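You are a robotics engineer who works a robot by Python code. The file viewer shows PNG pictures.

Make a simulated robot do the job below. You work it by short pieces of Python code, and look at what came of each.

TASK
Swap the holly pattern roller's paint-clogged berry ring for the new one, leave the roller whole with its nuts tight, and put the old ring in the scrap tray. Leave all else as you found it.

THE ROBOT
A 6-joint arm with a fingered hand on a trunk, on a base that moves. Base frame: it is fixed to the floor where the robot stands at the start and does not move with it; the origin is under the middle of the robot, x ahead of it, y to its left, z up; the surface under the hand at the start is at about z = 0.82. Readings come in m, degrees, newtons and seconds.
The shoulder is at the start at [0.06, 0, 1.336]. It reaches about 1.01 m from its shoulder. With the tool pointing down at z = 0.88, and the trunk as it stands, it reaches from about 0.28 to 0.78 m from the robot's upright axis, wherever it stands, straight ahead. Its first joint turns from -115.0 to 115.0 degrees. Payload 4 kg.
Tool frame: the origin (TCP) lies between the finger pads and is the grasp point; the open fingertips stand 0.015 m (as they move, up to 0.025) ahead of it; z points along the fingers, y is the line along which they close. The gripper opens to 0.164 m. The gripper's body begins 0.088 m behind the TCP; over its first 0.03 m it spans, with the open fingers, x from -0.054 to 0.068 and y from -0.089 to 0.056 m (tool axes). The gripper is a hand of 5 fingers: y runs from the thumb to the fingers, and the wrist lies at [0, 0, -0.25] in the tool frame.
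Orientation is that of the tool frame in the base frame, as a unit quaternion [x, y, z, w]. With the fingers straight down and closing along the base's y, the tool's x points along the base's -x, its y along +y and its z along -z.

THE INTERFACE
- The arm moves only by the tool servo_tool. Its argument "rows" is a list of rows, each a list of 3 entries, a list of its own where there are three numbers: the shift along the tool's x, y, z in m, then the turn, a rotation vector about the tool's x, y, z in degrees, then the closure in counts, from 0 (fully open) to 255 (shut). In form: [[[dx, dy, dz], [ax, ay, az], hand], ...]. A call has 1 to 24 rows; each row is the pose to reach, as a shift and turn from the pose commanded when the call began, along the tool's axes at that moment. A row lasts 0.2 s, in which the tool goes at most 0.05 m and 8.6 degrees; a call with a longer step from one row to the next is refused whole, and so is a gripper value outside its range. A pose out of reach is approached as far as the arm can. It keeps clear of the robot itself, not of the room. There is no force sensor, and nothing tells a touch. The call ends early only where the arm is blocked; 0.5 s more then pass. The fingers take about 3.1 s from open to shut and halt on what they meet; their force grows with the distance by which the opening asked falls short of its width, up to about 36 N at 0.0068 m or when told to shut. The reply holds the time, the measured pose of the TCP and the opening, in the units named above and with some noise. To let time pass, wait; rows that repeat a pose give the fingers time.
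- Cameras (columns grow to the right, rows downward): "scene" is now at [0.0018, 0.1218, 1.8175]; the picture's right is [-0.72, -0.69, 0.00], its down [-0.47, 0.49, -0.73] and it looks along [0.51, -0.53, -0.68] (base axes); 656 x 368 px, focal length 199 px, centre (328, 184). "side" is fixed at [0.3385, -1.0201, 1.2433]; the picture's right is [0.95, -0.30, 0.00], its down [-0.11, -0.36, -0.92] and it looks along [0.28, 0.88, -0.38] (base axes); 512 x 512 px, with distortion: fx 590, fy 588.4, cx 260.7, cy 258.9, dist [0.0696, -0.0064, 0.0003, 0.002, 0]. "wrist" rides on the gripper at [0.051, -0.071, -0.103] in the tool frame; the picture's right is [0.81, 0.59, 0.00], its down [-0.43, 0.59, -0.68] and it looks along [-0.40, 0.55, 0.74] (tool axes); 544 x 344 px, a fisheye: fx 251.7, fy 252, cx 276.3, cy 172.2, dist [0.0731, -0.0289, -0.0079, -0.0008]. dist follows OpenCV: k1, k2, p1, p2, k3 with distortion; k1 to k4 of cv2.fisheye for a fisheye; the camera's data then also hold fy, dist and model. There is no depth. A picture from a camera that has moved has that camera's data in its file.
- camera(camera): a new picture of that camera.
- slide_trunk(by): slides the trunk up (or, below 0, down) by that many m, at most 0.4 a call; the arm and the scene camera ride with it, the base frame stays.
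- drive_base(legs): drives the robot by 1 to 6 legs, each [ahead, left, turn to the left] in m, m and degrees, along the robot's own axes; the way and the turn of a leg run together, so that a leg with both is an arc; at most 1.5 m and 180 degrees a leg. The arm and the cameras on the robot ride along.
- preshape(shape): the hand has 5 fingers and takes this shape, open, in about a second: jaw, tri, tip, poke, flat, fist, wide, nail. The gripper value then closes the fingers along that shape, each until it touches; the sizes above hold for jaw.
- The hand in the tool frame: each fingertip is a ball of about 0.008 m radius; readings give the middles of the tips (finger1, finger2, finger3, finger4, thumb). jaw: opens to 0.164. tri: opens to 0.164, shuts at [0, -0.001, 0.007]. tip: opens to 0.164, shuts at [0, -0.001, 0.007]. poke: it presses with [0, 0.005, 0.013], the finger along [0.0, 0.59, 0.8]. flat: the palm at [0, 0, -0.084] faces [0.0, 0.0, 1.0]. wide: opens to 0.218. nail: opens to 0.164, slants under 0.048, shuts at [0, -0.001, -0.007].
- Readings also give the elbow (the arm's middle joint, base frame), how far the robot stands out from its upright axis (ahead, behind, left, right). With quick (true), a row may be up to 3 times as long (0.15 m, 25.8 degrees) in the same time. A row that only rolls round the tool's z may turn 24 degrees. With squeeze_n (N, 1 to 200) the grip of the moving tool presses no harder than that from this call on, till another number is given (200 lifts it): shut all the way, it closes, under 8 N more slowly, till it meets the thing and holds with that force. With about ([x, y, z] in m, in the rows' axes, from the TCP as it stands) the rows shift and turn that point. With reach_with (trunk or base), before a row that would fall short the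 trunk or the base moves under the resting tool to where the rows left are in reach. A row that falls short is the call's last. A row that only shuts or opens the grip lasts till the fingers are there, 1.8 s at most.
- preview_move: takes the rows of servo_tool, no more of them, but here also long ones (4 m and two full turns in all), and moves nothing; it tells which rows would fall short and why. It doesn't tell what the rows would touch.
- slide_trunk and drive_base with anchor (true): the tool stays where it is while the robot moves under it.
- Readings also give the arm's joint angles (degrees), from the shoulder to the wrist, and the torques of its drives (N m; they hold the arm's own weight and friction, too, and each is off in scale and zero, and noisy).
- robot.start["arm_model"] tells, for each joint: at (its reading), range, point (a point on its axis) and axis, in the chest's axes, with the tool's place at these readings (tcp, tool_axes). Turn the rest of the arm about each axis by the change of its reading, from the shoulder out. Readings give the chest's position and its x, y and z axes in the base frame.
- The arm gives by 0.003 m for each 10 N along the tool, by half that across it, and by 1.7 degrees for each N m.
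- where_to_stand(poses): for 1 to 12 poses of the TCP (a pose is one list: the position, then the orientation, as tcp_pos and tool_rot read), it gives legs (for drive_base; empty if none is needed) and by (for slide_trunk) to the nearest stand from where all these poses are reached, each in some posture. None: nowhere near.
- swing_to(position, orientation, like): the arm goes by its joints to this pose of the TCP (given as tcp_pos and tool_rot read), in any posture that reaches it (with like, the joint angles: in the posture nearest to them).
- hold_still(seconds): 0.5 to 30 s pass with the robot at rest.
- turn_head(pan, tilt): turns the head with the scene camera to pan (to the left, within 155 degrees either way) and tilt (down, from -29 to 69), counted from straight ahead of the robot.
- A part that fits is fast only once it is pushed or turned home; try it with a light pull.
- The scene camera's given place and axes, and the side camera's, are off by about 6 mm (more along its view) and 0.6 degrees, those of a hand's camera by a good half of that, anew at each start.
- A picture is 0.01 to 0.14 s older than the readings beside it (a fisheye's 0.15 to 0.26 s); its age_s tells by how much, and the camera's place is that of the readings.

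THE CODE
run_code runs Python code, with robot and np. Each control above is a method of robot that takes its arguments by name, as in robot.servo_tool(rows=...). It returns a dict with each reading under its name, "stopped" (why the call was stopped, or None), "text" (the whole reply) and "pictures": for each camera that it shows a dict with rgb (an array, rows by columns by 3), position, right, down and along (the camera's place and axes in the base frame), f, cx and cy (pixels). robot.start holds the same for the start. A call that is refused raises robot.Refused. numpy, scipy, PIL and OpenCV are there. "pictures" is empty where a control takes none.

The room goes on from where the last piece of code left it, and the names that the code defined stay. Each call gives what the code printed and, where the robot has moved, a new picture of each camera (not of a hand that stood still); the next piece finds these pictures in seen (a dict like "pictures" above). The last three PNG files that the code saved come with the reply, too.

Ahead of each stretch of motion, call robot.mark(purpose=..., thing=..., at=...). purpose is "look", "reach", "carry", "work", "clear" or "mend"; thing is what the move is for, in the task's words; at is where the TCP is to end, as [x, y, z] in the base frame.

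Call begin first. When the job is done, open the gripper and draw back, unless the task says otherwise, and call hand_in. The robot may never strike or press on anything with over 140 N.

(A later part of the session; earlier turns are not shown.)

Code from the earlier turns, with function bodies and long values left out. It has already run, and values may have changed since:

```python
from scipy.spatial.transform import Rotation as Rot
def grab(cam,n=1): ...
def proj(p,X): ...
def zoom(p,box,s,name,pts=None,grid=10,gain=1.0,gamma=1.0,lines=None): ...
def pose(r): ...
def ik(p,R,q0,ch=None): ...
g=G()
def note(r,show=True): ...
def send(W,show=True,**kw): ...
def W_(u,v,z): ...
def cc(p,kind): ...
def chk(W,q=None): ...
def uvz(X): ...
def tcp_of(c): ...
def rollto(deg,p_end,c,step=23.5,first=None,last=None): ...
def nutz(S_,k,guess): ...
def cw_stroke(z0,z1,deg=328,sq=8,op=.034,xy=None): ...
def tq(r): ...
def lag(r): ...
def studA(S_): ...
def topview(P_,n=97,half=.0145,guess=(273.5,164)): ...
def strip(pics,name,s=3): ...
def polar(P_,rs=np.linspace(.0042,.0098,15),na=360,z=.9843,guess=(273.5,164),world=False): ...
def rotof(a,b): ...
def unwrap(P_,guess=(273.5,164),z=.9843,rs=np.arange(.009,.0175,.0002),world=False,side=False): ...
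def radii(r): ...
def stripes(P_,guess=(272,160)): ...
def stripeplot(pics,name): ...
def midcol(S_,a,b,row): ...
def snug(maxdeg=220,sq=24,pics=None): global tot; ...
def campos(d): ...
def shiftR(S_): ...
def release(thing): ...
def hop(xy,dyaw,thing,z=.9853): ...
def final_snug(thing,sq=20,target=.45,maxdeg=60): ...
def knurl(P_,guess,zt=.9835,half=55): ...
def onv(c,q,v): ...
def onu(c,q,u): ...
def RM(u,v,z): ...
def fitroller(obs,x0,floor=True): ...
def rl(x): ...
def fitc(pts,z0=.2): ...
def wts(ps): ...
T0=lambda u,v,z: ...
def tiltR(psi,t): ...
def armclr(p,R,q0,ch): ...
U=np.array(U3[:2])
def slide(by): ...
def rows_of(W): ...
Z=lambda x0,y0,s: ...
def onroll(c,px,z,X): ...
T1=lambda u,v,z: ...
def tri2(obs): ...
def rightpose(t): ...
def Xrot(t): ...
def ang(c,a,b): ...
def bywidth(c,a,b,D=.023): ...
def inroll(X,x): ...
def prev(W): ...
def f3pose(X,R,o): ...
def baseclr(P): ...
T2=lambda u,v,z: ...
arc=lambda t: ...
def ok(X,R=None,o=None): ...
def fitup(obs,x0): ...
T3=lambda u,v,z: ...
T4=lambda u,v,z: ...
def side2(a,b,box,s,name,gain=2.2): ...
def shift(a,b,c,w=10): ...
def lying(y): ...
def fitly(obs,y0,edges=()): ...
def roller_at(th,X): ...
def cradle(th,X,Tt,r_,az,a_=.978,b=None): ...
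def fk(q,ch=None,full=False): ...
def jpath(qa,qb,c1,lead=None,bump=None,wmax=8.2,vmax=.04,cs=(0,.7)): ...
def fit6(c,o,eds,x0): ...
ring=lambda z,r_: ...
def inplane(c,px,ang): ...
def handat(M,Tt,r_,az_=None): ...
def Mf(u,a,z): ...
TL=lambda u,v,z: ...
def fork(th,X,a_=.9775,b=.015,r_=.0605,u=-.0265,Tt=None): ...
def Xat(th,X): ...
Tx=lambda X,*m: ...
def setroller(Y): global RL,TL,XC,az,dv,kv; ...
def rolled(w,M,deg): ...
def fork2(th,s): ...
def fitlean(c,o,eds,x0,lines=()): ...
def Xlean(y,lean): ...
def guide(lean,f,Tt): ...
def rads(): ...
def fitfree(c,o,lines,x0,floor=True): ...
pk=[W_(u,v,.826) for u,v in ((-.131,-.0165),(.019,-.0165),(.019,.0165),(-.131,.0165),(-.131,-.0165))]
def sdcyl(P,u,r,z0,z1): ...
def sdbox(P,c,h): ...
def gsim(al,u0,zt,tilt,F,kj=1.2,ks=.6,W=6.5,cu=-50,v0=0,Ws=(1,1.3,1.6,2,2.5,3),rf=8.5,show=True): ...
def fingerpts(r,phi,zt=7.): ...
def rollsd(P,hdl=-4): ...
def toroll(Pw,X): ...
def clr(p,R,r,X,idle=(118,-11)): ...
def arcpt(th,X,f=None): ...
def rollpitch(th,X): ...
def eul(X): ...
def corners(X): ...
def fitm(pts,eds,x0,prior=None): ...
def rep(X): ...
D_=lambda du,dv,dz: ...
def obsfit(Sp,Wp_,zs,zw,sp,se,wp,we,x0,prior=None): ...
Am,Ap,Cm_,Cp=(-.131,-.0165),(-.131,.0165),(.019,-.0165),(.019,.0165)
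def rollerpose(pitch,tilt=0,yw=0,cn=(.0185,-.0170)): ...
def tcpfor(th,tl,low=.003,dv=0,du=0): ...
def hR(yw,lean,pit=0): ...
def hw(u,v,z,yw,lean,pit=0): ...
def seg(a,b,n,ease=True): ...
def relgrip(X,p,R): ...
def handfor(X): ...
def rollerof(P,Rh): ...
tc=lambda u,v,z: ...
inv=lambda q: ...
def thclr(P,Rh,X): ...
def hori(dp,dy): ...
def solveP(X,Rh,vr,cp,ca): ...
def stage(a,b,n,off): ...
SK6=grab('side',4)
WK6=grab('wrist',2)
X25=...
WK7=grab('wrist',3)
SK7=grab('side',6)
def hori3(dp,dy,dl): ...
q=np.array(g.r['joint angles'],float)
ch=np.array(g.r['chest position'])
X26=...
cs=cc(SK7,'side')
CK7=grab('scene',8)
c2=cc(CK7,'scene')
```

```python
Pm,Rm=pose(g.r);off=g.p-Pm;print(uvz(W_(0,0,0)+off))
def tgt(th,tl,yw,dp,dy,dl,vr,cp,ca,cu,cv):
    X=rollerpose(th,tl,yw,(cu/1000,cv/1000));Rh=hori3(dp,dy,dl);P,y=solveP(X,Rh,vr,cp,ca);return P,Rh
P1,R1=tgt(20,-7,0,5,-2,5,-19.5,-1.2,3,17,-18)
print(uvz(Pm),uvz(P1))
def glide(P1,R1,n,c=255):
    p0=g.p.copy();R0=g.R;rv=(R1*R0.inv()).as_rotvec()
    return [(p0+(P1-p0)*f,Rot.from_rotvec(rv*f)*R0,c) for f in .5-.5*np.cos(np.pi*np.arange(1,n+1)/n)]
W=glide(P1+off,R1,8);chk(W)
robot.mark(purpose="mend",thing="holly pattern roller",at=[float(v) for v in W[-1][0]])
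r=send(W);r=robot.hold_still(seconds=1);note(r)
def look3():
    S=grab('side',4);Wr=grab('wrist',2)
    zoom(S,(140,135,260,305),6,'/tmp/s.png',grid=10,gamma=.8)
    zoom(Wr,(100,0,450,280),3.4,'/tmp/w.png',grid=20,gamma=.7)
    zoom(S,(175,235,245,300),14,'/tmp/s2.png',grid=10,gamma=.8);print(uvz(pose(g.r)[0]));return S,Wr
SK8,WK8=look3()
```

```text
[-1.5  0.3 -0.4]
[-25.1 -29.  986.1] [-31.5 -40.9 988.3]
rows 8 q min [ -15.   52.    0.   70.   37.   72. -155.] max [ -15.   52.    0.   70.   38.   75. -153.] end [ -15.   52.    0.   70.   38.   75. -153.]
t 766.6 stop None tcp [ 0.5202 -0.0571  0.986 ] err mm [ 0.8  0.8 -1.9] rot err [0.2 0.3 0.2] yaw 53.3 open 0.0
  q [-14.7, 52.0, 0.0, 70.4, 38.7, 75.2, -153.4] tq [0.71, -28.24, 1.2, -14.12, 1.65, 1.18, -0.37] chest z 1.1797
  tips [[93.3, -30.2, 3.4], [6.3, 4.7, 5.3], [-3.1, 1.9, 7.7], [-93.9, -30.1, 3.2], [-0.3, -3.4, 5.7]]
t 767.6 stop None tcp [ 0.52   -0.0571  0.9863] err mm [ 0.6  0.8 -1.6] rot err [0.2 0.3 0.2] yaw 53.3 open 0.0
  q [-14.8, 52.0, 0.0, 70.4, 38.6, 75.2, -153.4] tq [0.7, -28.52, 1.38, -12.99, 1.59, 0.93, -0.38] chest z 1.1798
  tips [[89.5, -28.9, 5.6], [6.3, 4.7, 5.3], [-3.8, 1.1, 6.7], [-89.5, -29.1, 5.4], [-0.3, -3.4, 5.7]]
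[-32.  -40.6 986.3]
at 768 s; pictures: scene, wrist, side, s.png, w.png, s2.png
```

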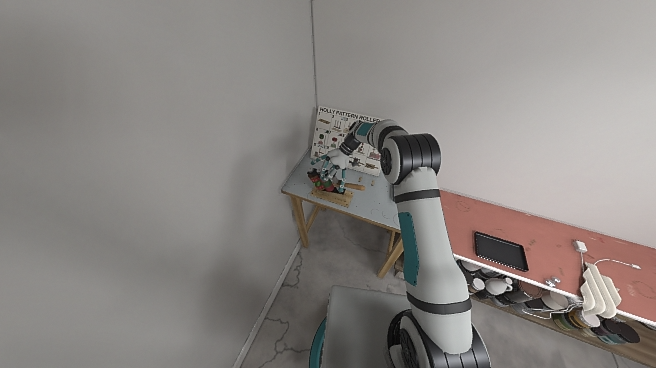

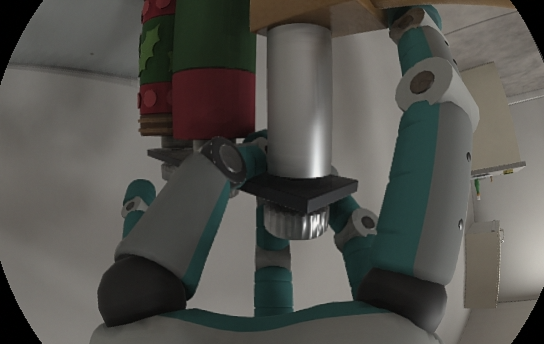

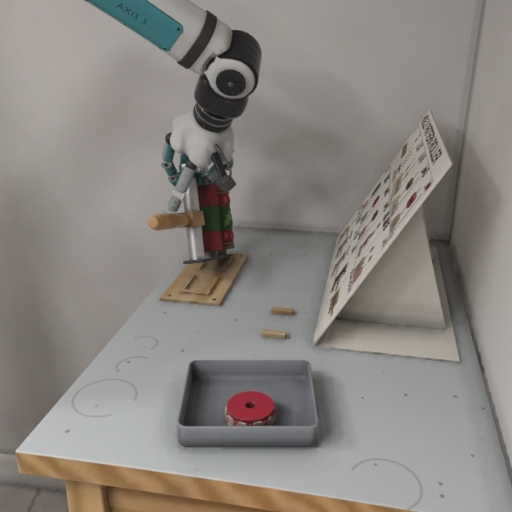

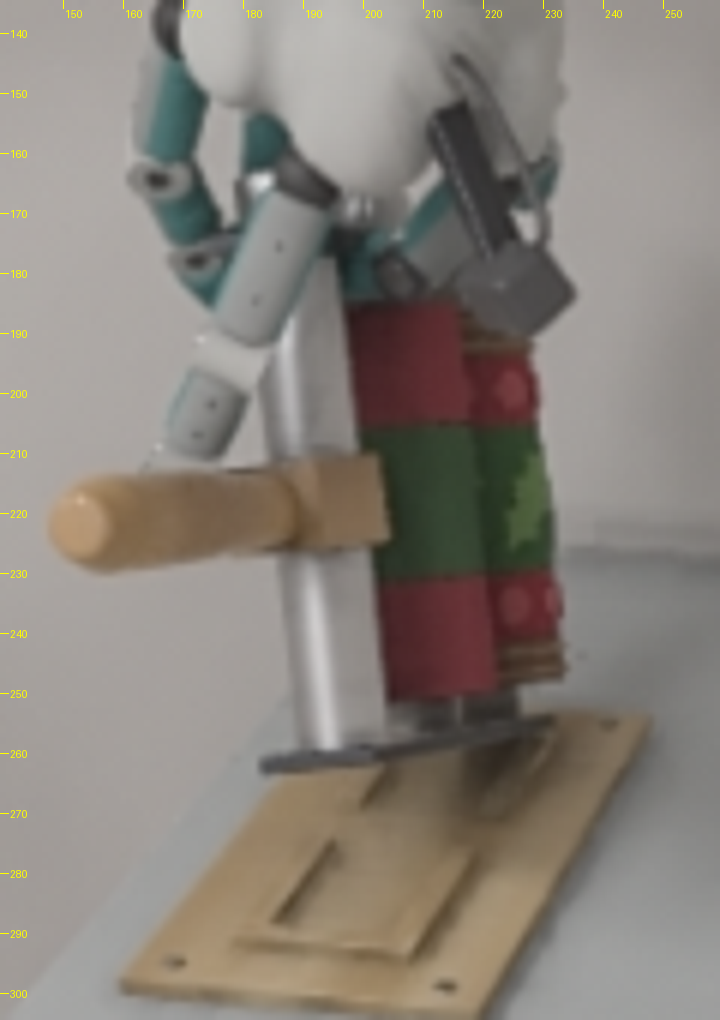

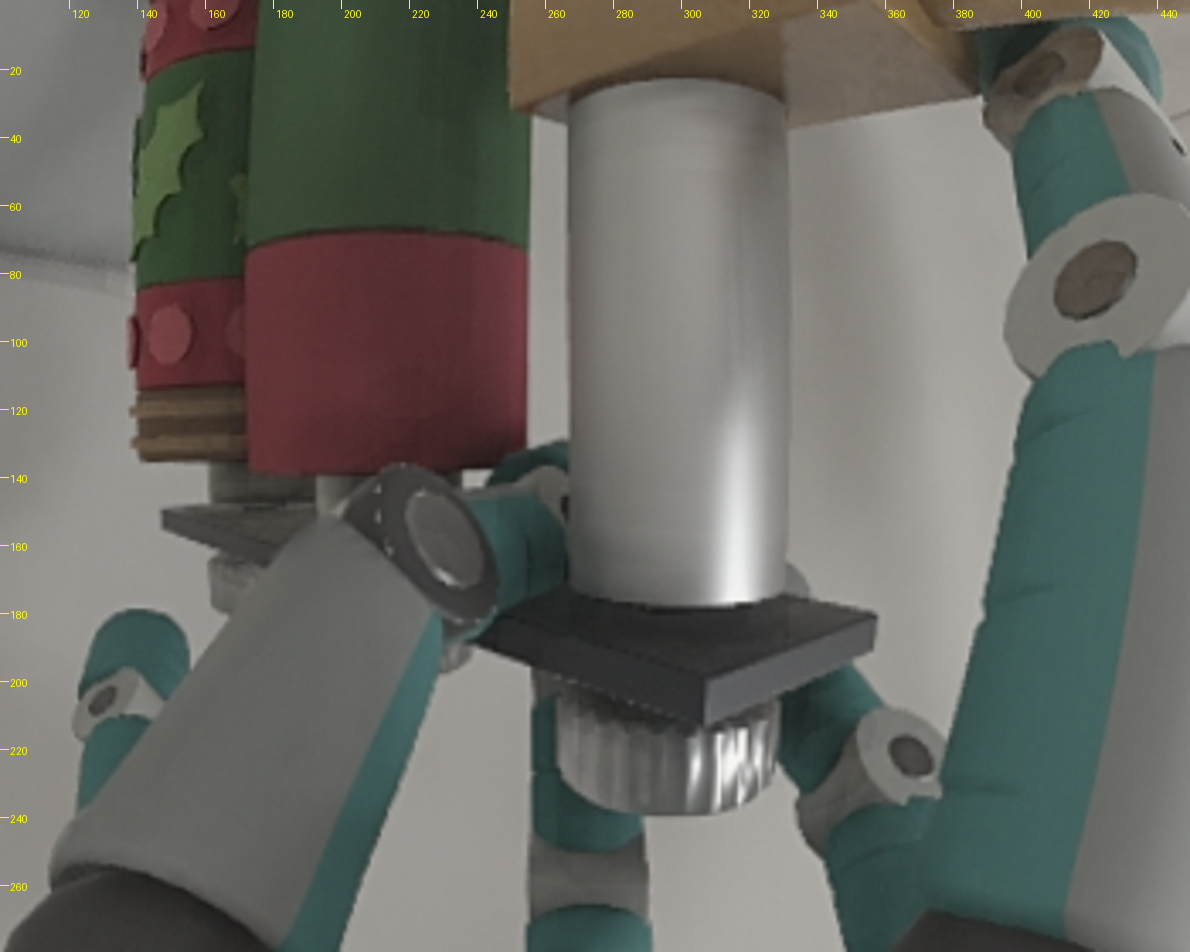

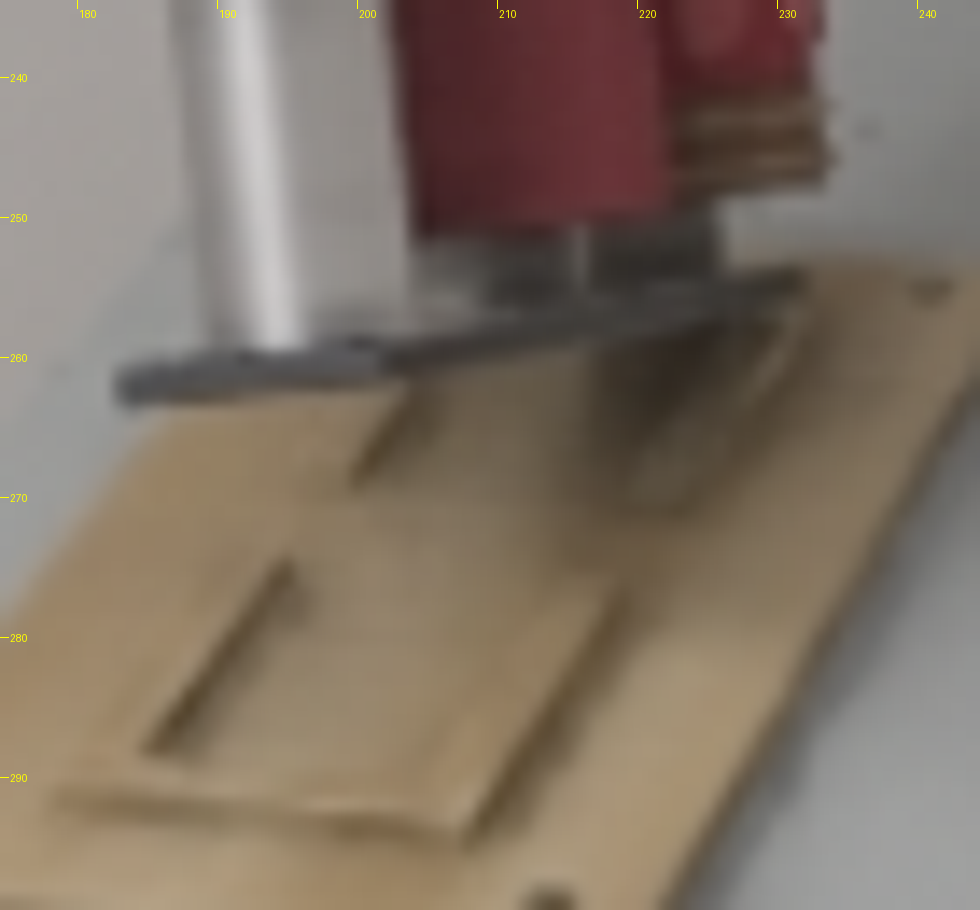

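```python
Pm,Rm=pose(g.r);off=g.p-Pm
R1=hori3(2,-1,5);P1=W_(-.003,-.039,.9985)
p0=g.p.copy();W=glide(P1+off,R1,11)
W=[(P+[0,0,.0012*np.sin(np.pi*(k+1)/11)],R,c) for k,(P,R,c) in enumerate(W)]
chk(W)
robot.mark(purpose="mend",thing="holly pattern roller",at=[float(v) for v in W[-1][0]])
r=send(W);r=robot.hold_still(seconds=1);note(r)
SK9,WK9=look3()
```

```text
rows 11 q min [ -17.   52.    0.   63.   36.   75. -153.] max [ -15.   55.    0.   71.   38.   79. -147.] end [ -17.   55.    0.   63.   36.   79. -147.]
t 770.2 stop None tcp [ 0.5357 -0.0317  0.998 ] err mm [ 0.6  1.7 -2.1] rot err [ 0.3  0.4 -0.1] yaw 52.3 open 0.0
  q [-17.5, 54.8, 0.0, 62.4, 36.0, 78.9, -146.8] tq [0.33, -29.31, 1.45, -13.27, 1.59, 0.57, -0.41] chest z 1.1798
  tips [[88.3, -27.5, 5.8], [6.0, 4.2, 5.2], [-4.7, 3.9, 8.1], [-89.5, -29.1, 5.4], [-0.3, -3.7, 5.7]]
t 771.2 stop None tcp [ 0.5356 -0.0317  0.998 ] err mm [ 0.5  1.7 -2.1] rot err [ 0.3  0.4 -0.1] yaw 52.3 open 0.0
  q [-17.5, 54.8, 0.0, 62.5, 36.0, 78.8, -146.8] tq [0.34, -29.78, 1.69, -14.05, 1.48, 0.6, -0.58] chest z 1.1798
  tips [[88.3, -27.5, 5.8], [6.0, 4.2, 5.2], [-4.7, 3.9, 8.1], [-89.5, -29.1, 5.4], [-0.3, -3.7, 5.7]]
[ -2.2 -39.5 998. ]
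at 771 s; pictures: scene, wrist, side, s.png, w.png, s2.png
```

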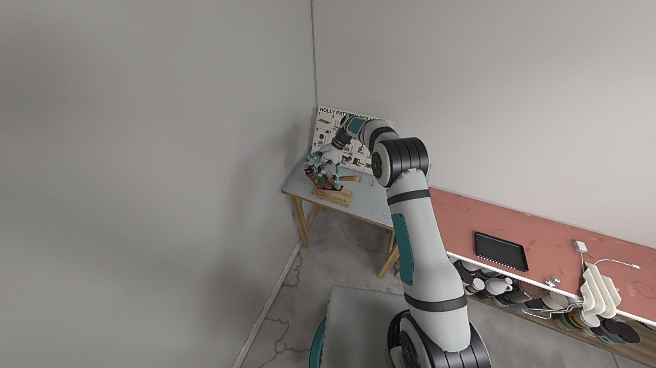

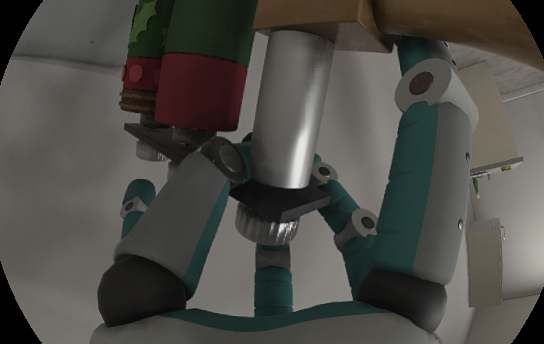

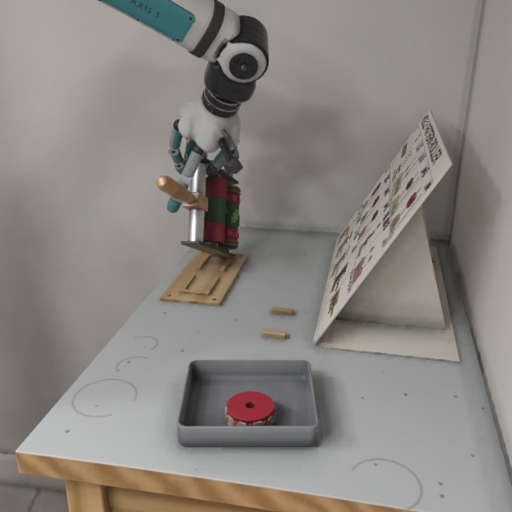

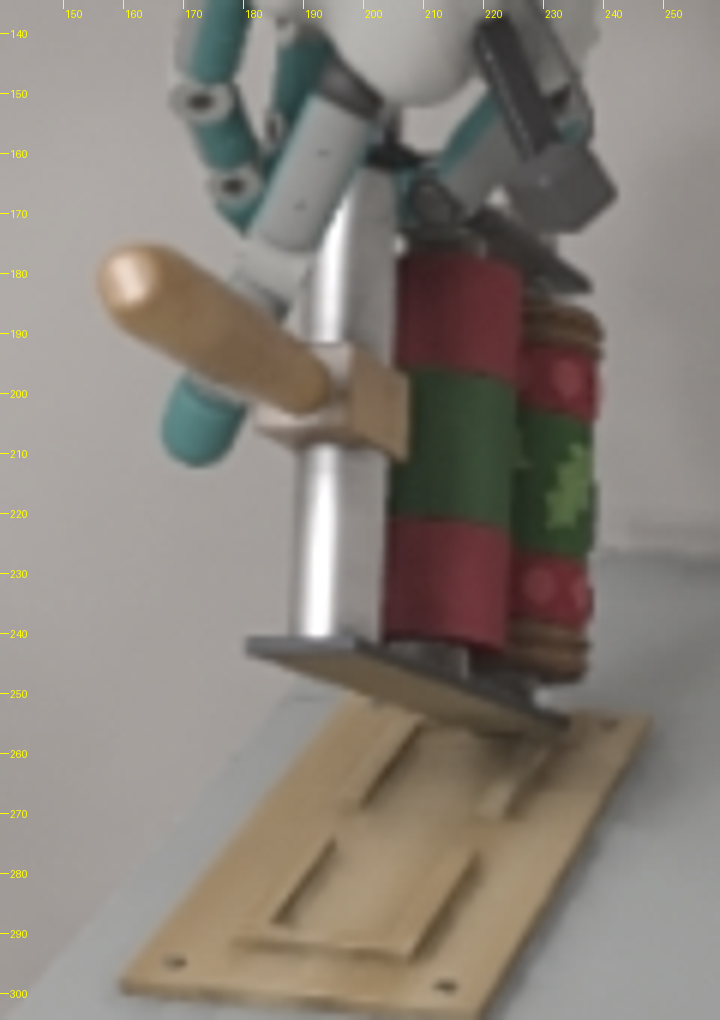

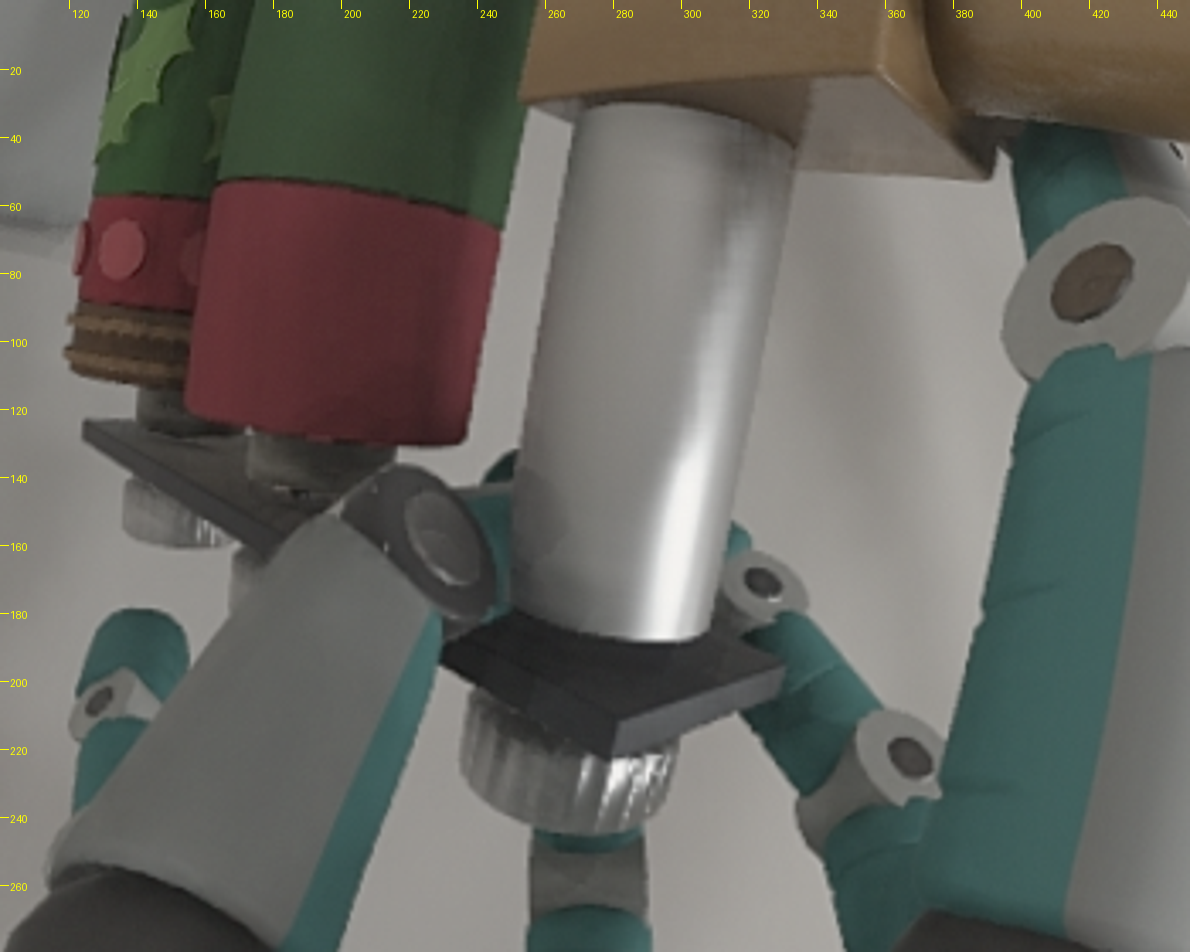

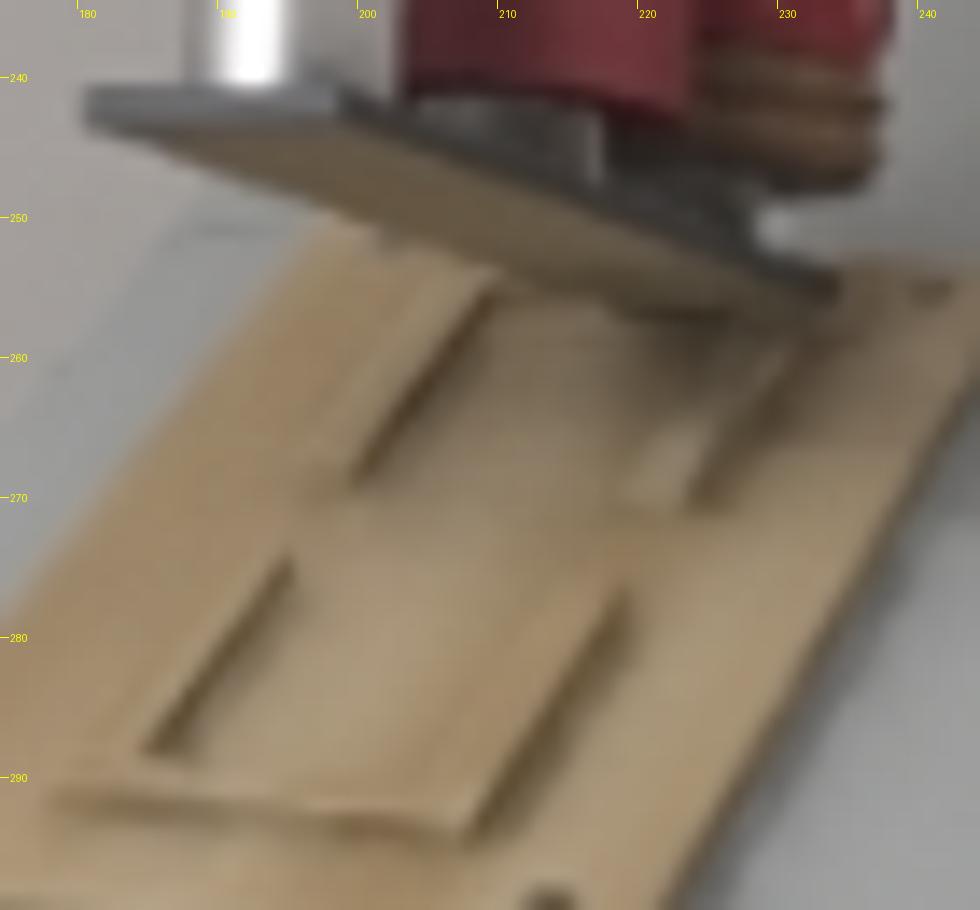

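```python
zz=Z(175,235,14);inv=lambda q:((zz(*q)[0]-140+.5)*6,(zz(*q)[1]-135+.5)*6)
X27=obsfit(SK9,WK9,Z(140,135,6),Z(100,0,3.4),
 [(Am+(.826,),inv((84,126))),(Ap+(.826,),inv((345,124))),(Cp+(.826,),inv((832,304))),(Cp+(.964,),(592,292))],
 [(-.112,q) for q in ((297,470),(388,470),(291,610),(383,610),(396,270))]+[(-.052,q) for q in ((519,300),(508,610))]+[(0,q) for q in ((599,400),(589,630))],
 [(Am+(.964,),(785,661)),(Am+(.968,),(779,693)),(Ap+(.964,),(618,721)),(Ap+(.968,),(611,762)),(Cp+(.964,),(83,421))],
 [(-.112,q) for q in ((572,150),(518,460),(790,220),(714,590))]+[(-.052,q) for q in ((234,50),(187,380),(521,170),(468,420))]+[(0,q) for q in ((114,70),(79,290))],rollerpose(30,-6,-7,(.018,-.004)))
print(np.round(thclr(*pose(g.r),X27),1));print('com',uvz(Tx(X27,-.05,0,.897)))
```

```text
[ 0.2 -1.6 -0.1 -1.7  0.6 -0.3 -0.4 -0.2  1.6 -0.4  1.3 -0.4  0.6 -1.5  0.3 -1.4  0.  -0.2  0.7 -0.3 -0.1  0.6 -1.4 -0.9  0.9  0.5  1.1 -0.6 -1.1
  0.2  0.7  0.7 -0.7  1.1  0.6  0.1 -0.8]
yaw,pitch,roll [-10.5  29.1  -8.4]  edge-first (XZY) [-7.4 -6.3 30.2]
corners C-,C+,A-,A+ [[16.5, -2.1, 828.9], [12.9, 30.4, 833.1], [-112.4, -25.9, 901.9], [-116.0, 6.6, 906.1]]
tcp uvz [ -2.2 -39.5 998. ] in roller [-85.2 -29.7 964.9] tips [[-136.0, -33.0, 887.0], [-87.0, -37.0, 961.0], [-78.0, -36.0, 967.0], [-10.0, 10.0, 1005.0], [-80.0, -30.0, 960.0]]
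[-2.3  2.4  2.4]
com [ -9.1  -0.8 925.9]
at 771 s; pictures: none, as the robot has not moved
```

```python
Pm,Rm=pose(g.r);p0=g.p.copy();R0=g.R
path=[(0,-.5,1.2,0),(0,-2.5,2,.5),(-.5,-6.5,2,1.3),(-1,-11,1.8,2.2),(-1.2,-15.5,1.3,3),(-1.3,-18.5,.7,3.5),(-1.3,-19.5,0,3.5),(-1.3,-19.5,-1.2,3.5),(-1.3,-19.5,-2.5,3.5)]
W=[(p0+D_(a,b,c_),Rot.from_euler('z',d,degrees=True)*R0,255) for a,b,c_,d in path];chk(W)
robot.mark(purpose="mend",thing="holly pattern roller",at=[float(v) for v in W[-1][0]])
r=send(W)
SL0,WL0=look3()
```

```text
rows 9 q min [ -18.   53.    0.   63.   35.   79. -150.] max [ -17.   55.    0.   66.   36.   79. -147.] end [ -18.   53.    0.   66.   35.   79. -150.]
t 773.3 stop None tcp [ 0.5186 -0.0244  0.9953] err mm [ 1.1  0.5 -2.3] rot err [ 0.3  0.5 -0.3] yaw 55.6 open 0.0
  q [-18.5, 53.6, 0.0, 65.1, 35.4, 79.1, -149.4] tq [0.2, -29.69, 1.63, -13.42, 1.45, 0.6, -0.45] chest z 1.1798
  tips [[88.3, -26.9, 6.2], [6.0, 4.2, 5.2], [-4.8, 3.1, 8.5], [-89.5, -29.1, 5.4], [0.1, -3.5, 6.4]]
[ -4.2 -57.9 995.3]
at 773 s; pictures: scene, wrist, side, s.png, w.png, s2.png
```

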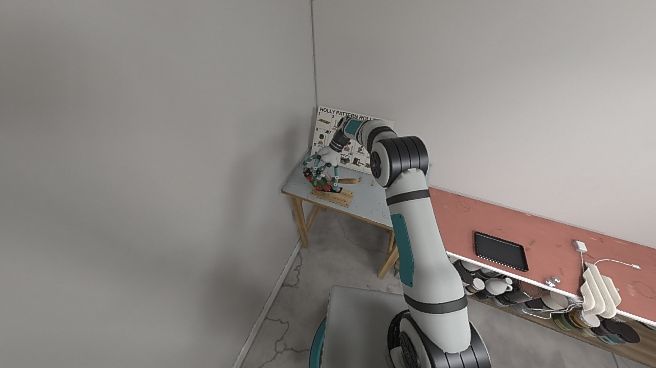

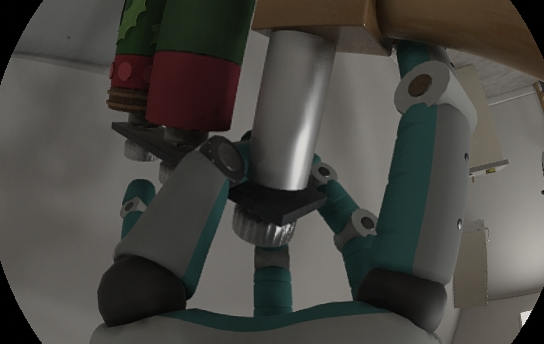

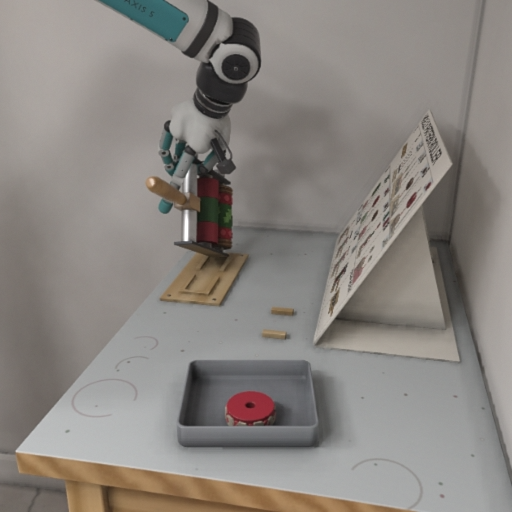

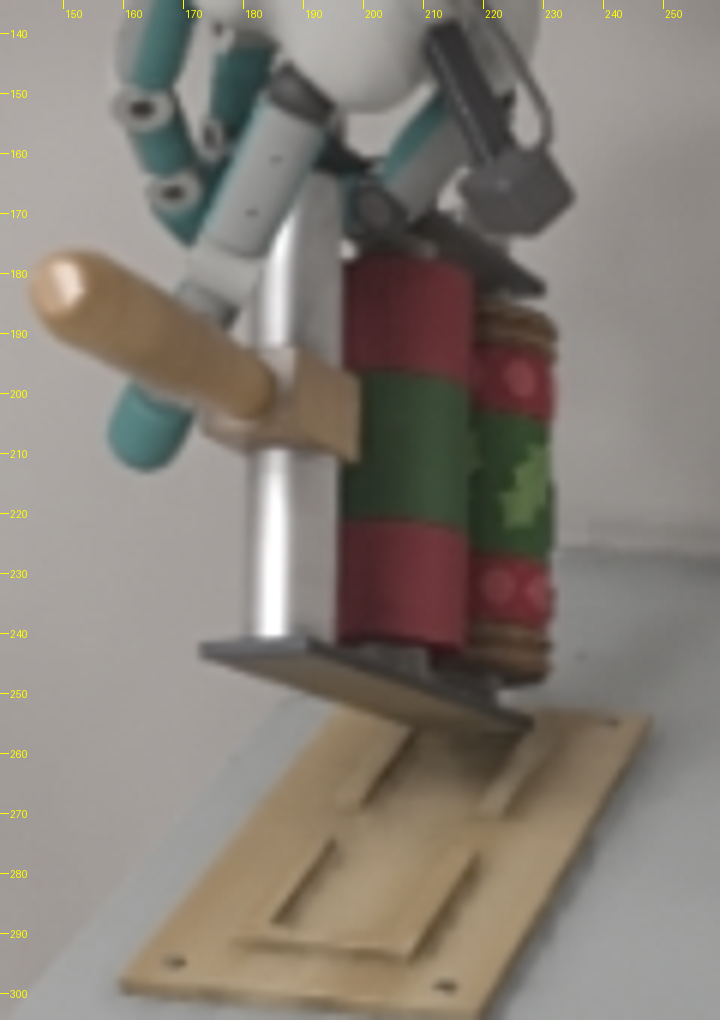

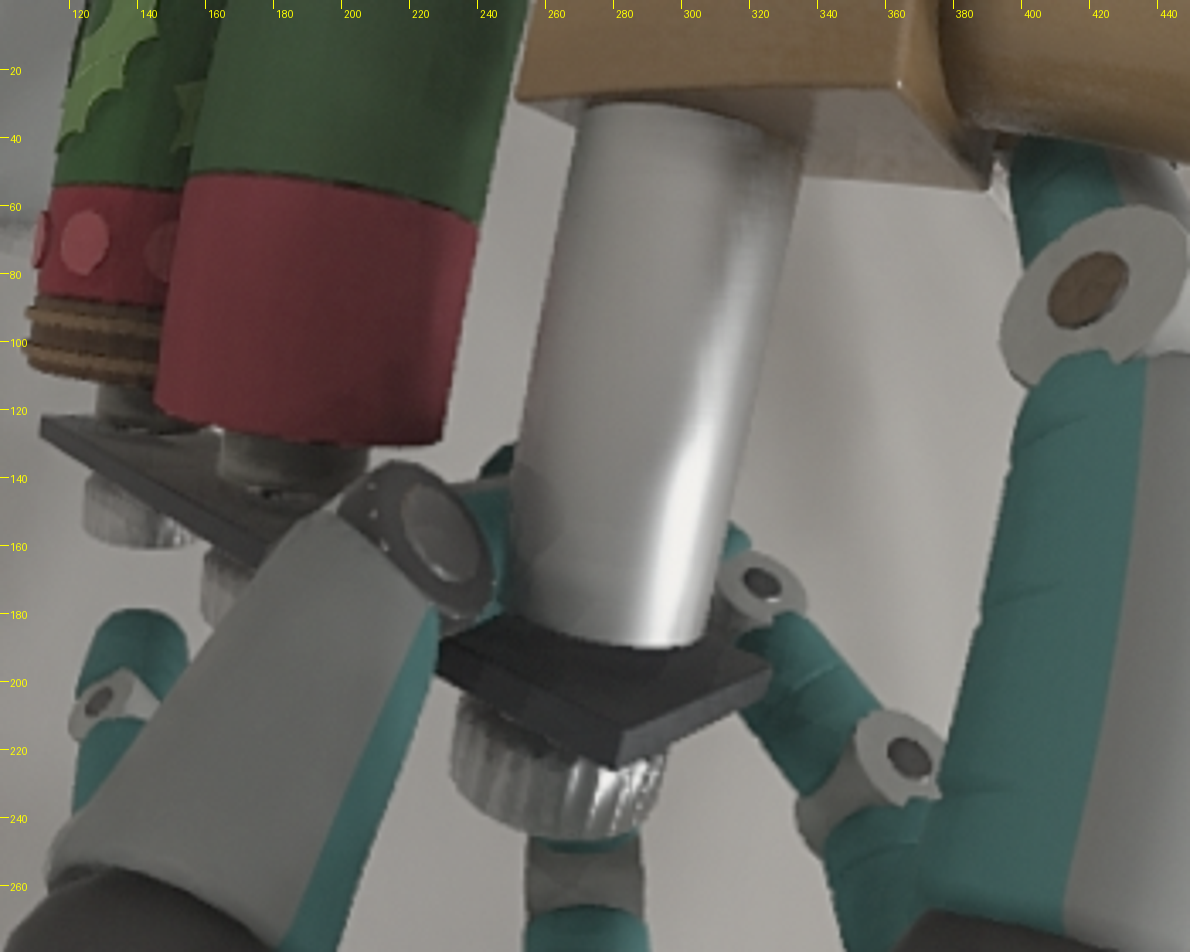

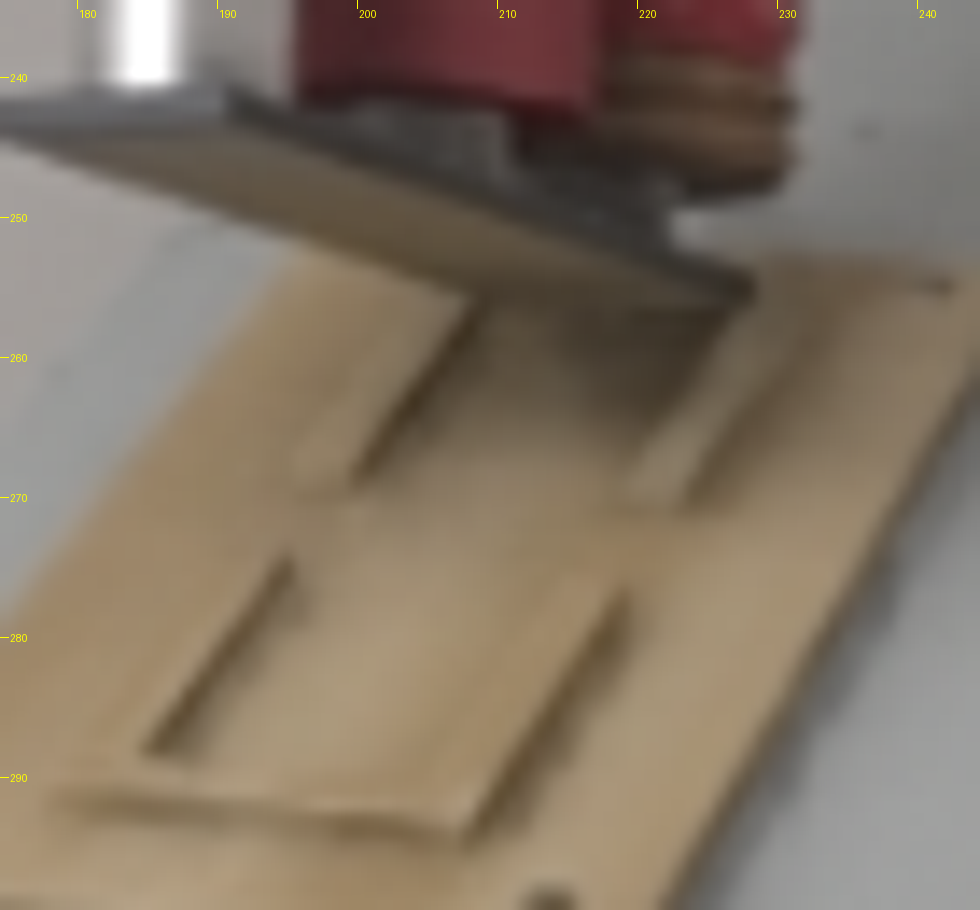

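```python
X28=obsfit(SL0,WL0,Z(140,135,6),Z(100,0,3.4),
 [(Am+(.826,),(199,657)),(Ap+(.826,),inv((232,124))),(Cp+(.826,),inv((750,308))),(Cp+(.964,),(546,296))],
 [(-.112,q) for q in ((249,470),(340,470),(246,610),(338,610),(342,270))]+[(-.052,q) for q in ((472,300),(466,610))]+[(0,q) for q in ((554,400),(550,630))],
 [(Am+(.964,),(772,664)),(Am+(.968,),(765,696)),(Ap+(.964,),(622,731)),(Ap+(.968,),(615,771)),(Cp+(.964,),(41,416))],
 [(-.112,q) for q in ((577,150),(516,460),(795,220),(712,590))]+[(-.052,q) for q in ((209,50),(157,380),(498,170),(443,420))]+[(0,q) for q in ((75,70),(38,290))],X27)
print(np.round(thclr(*pose(g.r),X28),1));print('com',uvz(Tx(X28,-.05,0,.897)))
SL1=grab('side',4);zoom(SL1,(175,235,245,300),14,'/tmp/s2.png',grid=10,gamma=.8,lines=[proj(cc(SL1,'side'),rl(X28)[0])])
```

```text
[ 0.7 -2.5  0.3 -2.3  0.1 -0.5  1.5 -0.3  1.6 -0.6  1.3 -0.8  1.4 -2.3  1.  -2.2  1.1 -0.5  1.  -0.5 -0.2  0.9 -2.6 -1.4  0.8 -0.8  0.8 -0.5 -0.9
  0.5  1.   1.8  0.5  0.1 -0.1  1.6  0.6]
yaw,pitch,roll [-11.4  29.3  -9.8]  edge-first (XZY) [-8.6 -6.5 30.7]
corners C-,C+,A-,A+ [[17.3, -13.7, 826.6], [13.6, 18.7, 831.5], [-110.9, -39.6, 900.0], [-114.6, -7.2, 904.9]]
tcp uvz [ -4.2 -57.9 995.3] in roller [-89.7 -32.4 963.2] tips [[-139.0, -32.0, 885.0], [-92.0, -40.0, 959.0], [-82.0, -39.0, 964.0], [-13.0, 2.0, 1005.0], [-85.0, -34.0, 958.0]]
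[-0.5 -0.1  5.5]
com [ -7.6 -14.5 923.8]
at 773 s; pictures: s2.png
```

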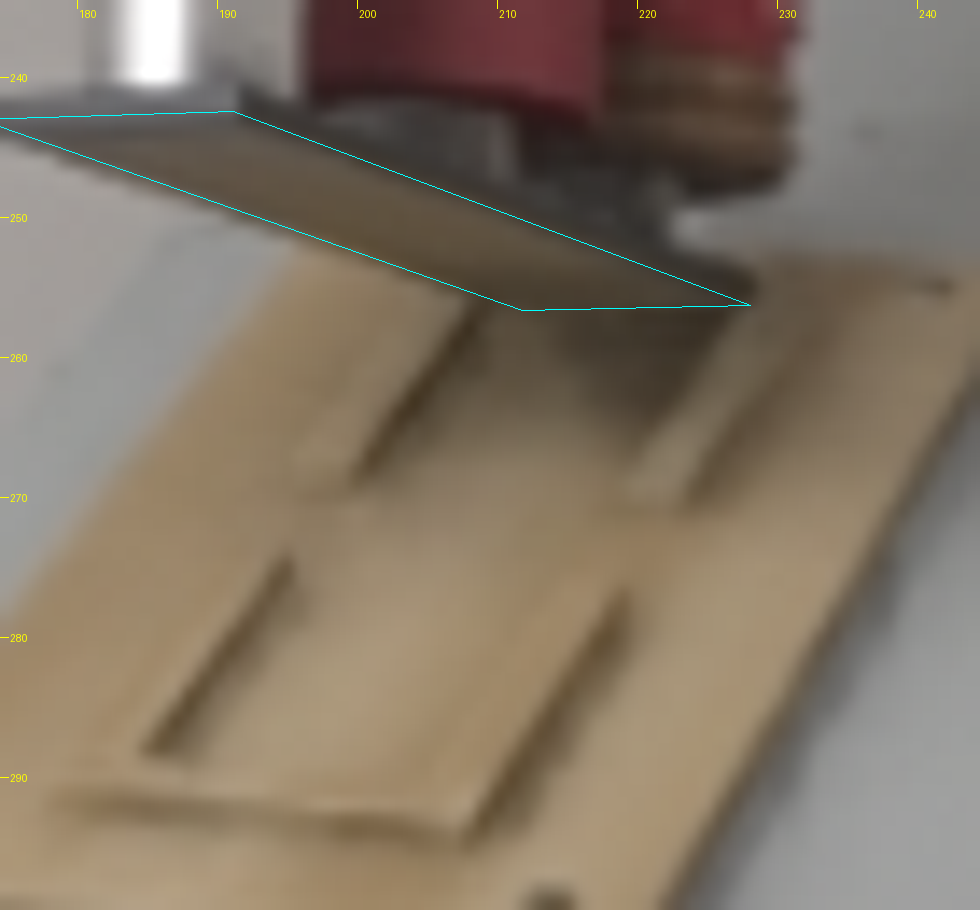

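```python
p0=g.p.copy()
W=[(p0+D_(*d),g.R,255) for d in ((0,0,1.5),(0,-.5,3.3),(0,-1,4),(0,-1,4),(0,-1,3.5),(0,-1,2),(0,-1,.5),(0,-1,-.5))]
robot.mark(purpose="mend",thing="holly pattern roller",at=[float(v) for v in W[-1][0]])
r=send(W)
SL2,WL2=look3()
```

```text
t 775.2 stop None tcp [ 0.5164 -0.0231  0.996 ] err mm [-0.2  1.3 -1.1] rot err [ 0.3  0.5 -0.1] yaw 55.8 open 0.0
  q [-18.6, 53.3, 0.0, 65.6, 35.5, 78.9, -149.7] tq [0.39, -27.82, 1.88, -12.96, 1.38, 0.61, -0.49] chest z 1.1799
  tips [[89.9, -28.1, 5.5], [6.0, 4.2, 5.2], [-4.8, 3.1, 8.5], [-89.5, -29.1, 5.4], [0.1, -3.5, 6.4]]
[ -4.2 -60.4 996. ]
at 775 s; pictures: scene, wrist, side, s.png, w.png, s2.png
```

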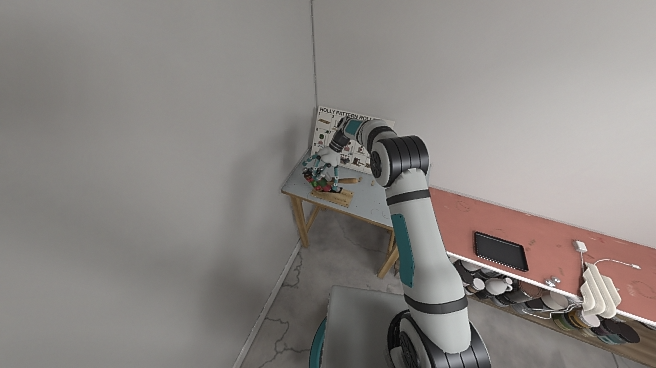

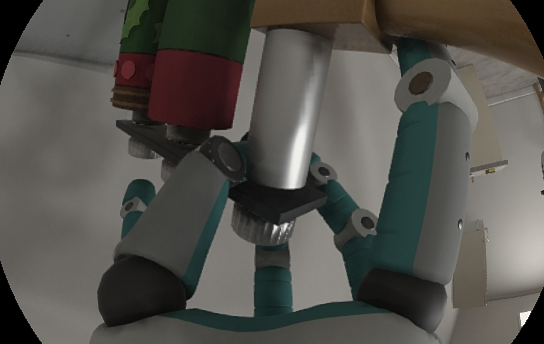

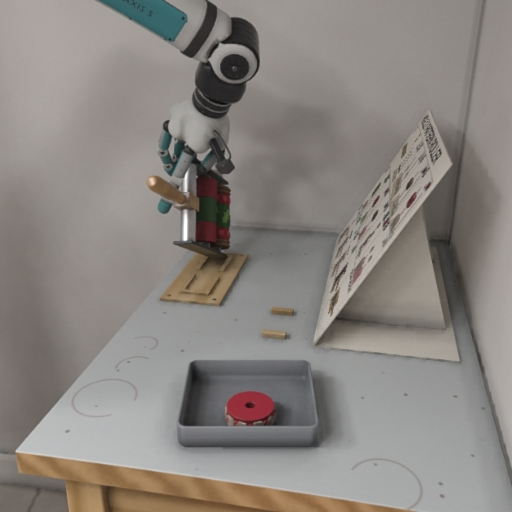

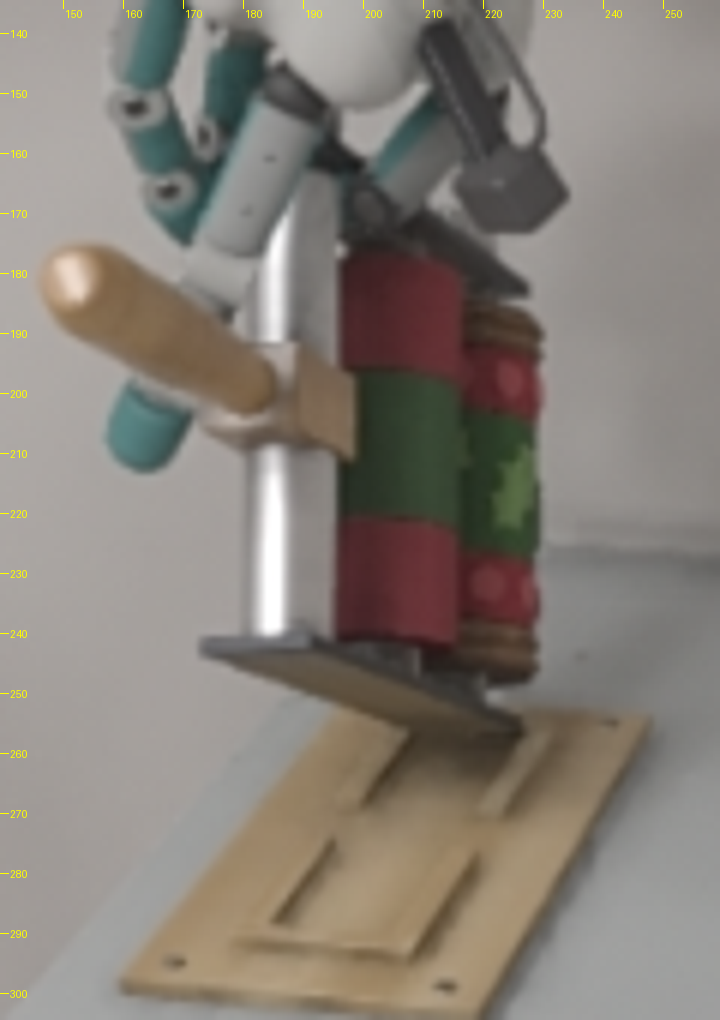

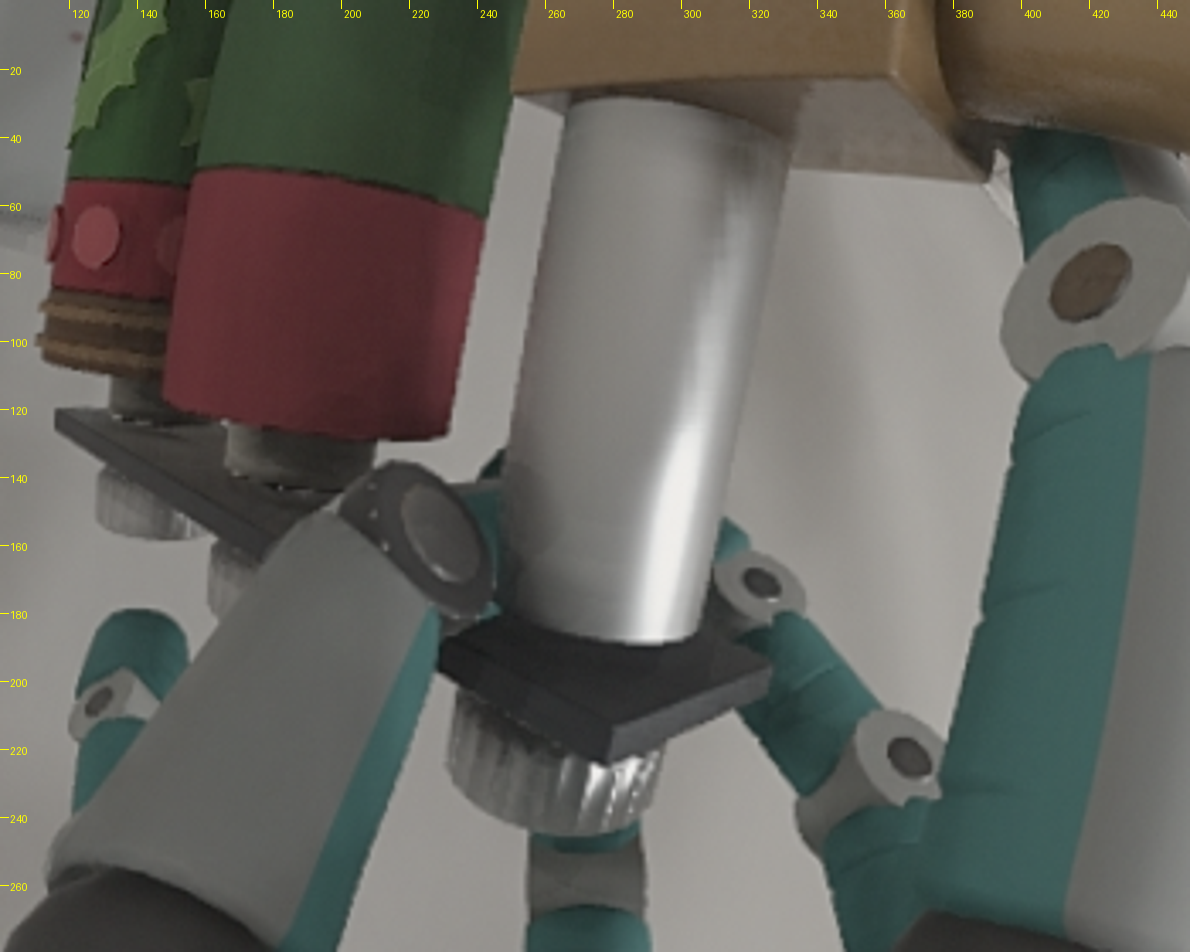

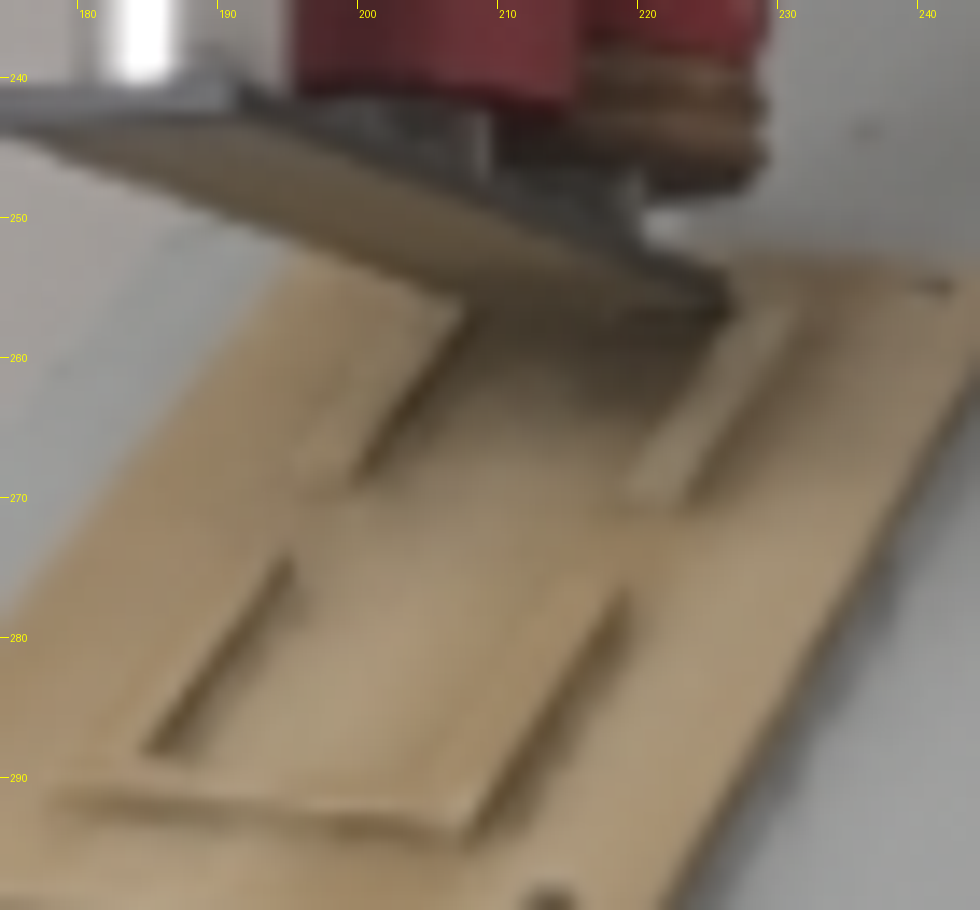

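```python
Pm,Rm=pose(g.r);off=D_(0,0,1.)
P1,R1=tgt(20,-8,-2,7,-1,6,-24,-1,1.5,16.5,-17)
print(uvz(Pm),uvz(g.p),uvz(P1))
n=9;W=glide(P1+off,R1,n);v0,v1=uvz(g.p)[1],uvz(P1)[1]
W2=[]
for k,(P,R,c) in enumerate(W):
    f=.5-.5*np.cos(np.pi*(k+1)/n);u_,v_,z_=uvz(P);W2.append((W_(u_/1000,(v0+(v1-v0)*f**2)/1000,z_/1000+.0012*np.sin(np.pi*f)),R,c))
chk(W2);print([uvz(w[0]).tolist() for w in W2])
robot.mark(purpose="mend",thing="holly pattern roller",at=[float(v) for v in W2[-1][0]])
r=send(W2);r=robot.hold_still(seconds=.7);note(r)
SL3,WL3=look3()
```

```text
[ -4.2 -60.4 996. ] [ -5.2 -59.6 997.1] [-33.3 -49.1 987.9]
rows 9 q min [ -18.   51.    0.   66.   35.   75. -156.] max [ -14.   53.    0.   73.   41.   78. -150.] end [ -14.   51.    0.   73.   41.   75. -156.]
[[-6.1, -59.6, 997.0], [-8.5, -59.5, 996.6], [-12.3, -58.9, 995.9], [-16.8, -57.8, 994.9], [-21.7, -56.0, 993.5], [-26.3, -53.7, 991.8], [-30.0, -51.4, 990.3], [-32.4, -49.7, 989.3], [-33.3, -49.1, 988.9]]
t 777.4 stop None tcp [ 0.5137 -0.0533  0.9874] err mm [ 1.8  0.7 -1.5] rot err [-0.   0.  -0.1] yaw 55.1 open 0.0
  q [-14.5, 51.2, 0.0, 72.4, 40.6, 75.2, -155.8] tq [1.11, -26.46, 1.4, -12.9, 1.38, 0.54, -0.42] chest z 1.1784
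  tips [[89.3, -28.8, 5.2], [6.0, 4.2, 5.2], [-5.0, 3.3, 7.6], [-89.5, -29.1, 5.4], [-0.1, -3.2, 5.9]]
t 778.1 stop None tcp [ 0.5138 -0.0534  0.9874] err mm [ 1.9  0.6 -1.5] rot err [-0.   0.  -0.1] yaw 55.1 open 0.0
  q [-14.5, 51.2, 0.0, 72.4, 40.5, 75.2, -155.8] tq [0.54, -26.94, 1.42, -13.49, 1.43, 0.46, -0.29] chest z 1.1784
  tips [[89.3, -28.8, 5.2], [6.0, 4.2, 5.2], [-5.0, 3.3, 7.6], [-89.5, -29.1, 5.4], [-0.1, -3.2, 5.9]]
[-31.8 -47.8 987.4]
at 778 s; pictures: scene, wrist, side, s.png, w.png, s2.png
```

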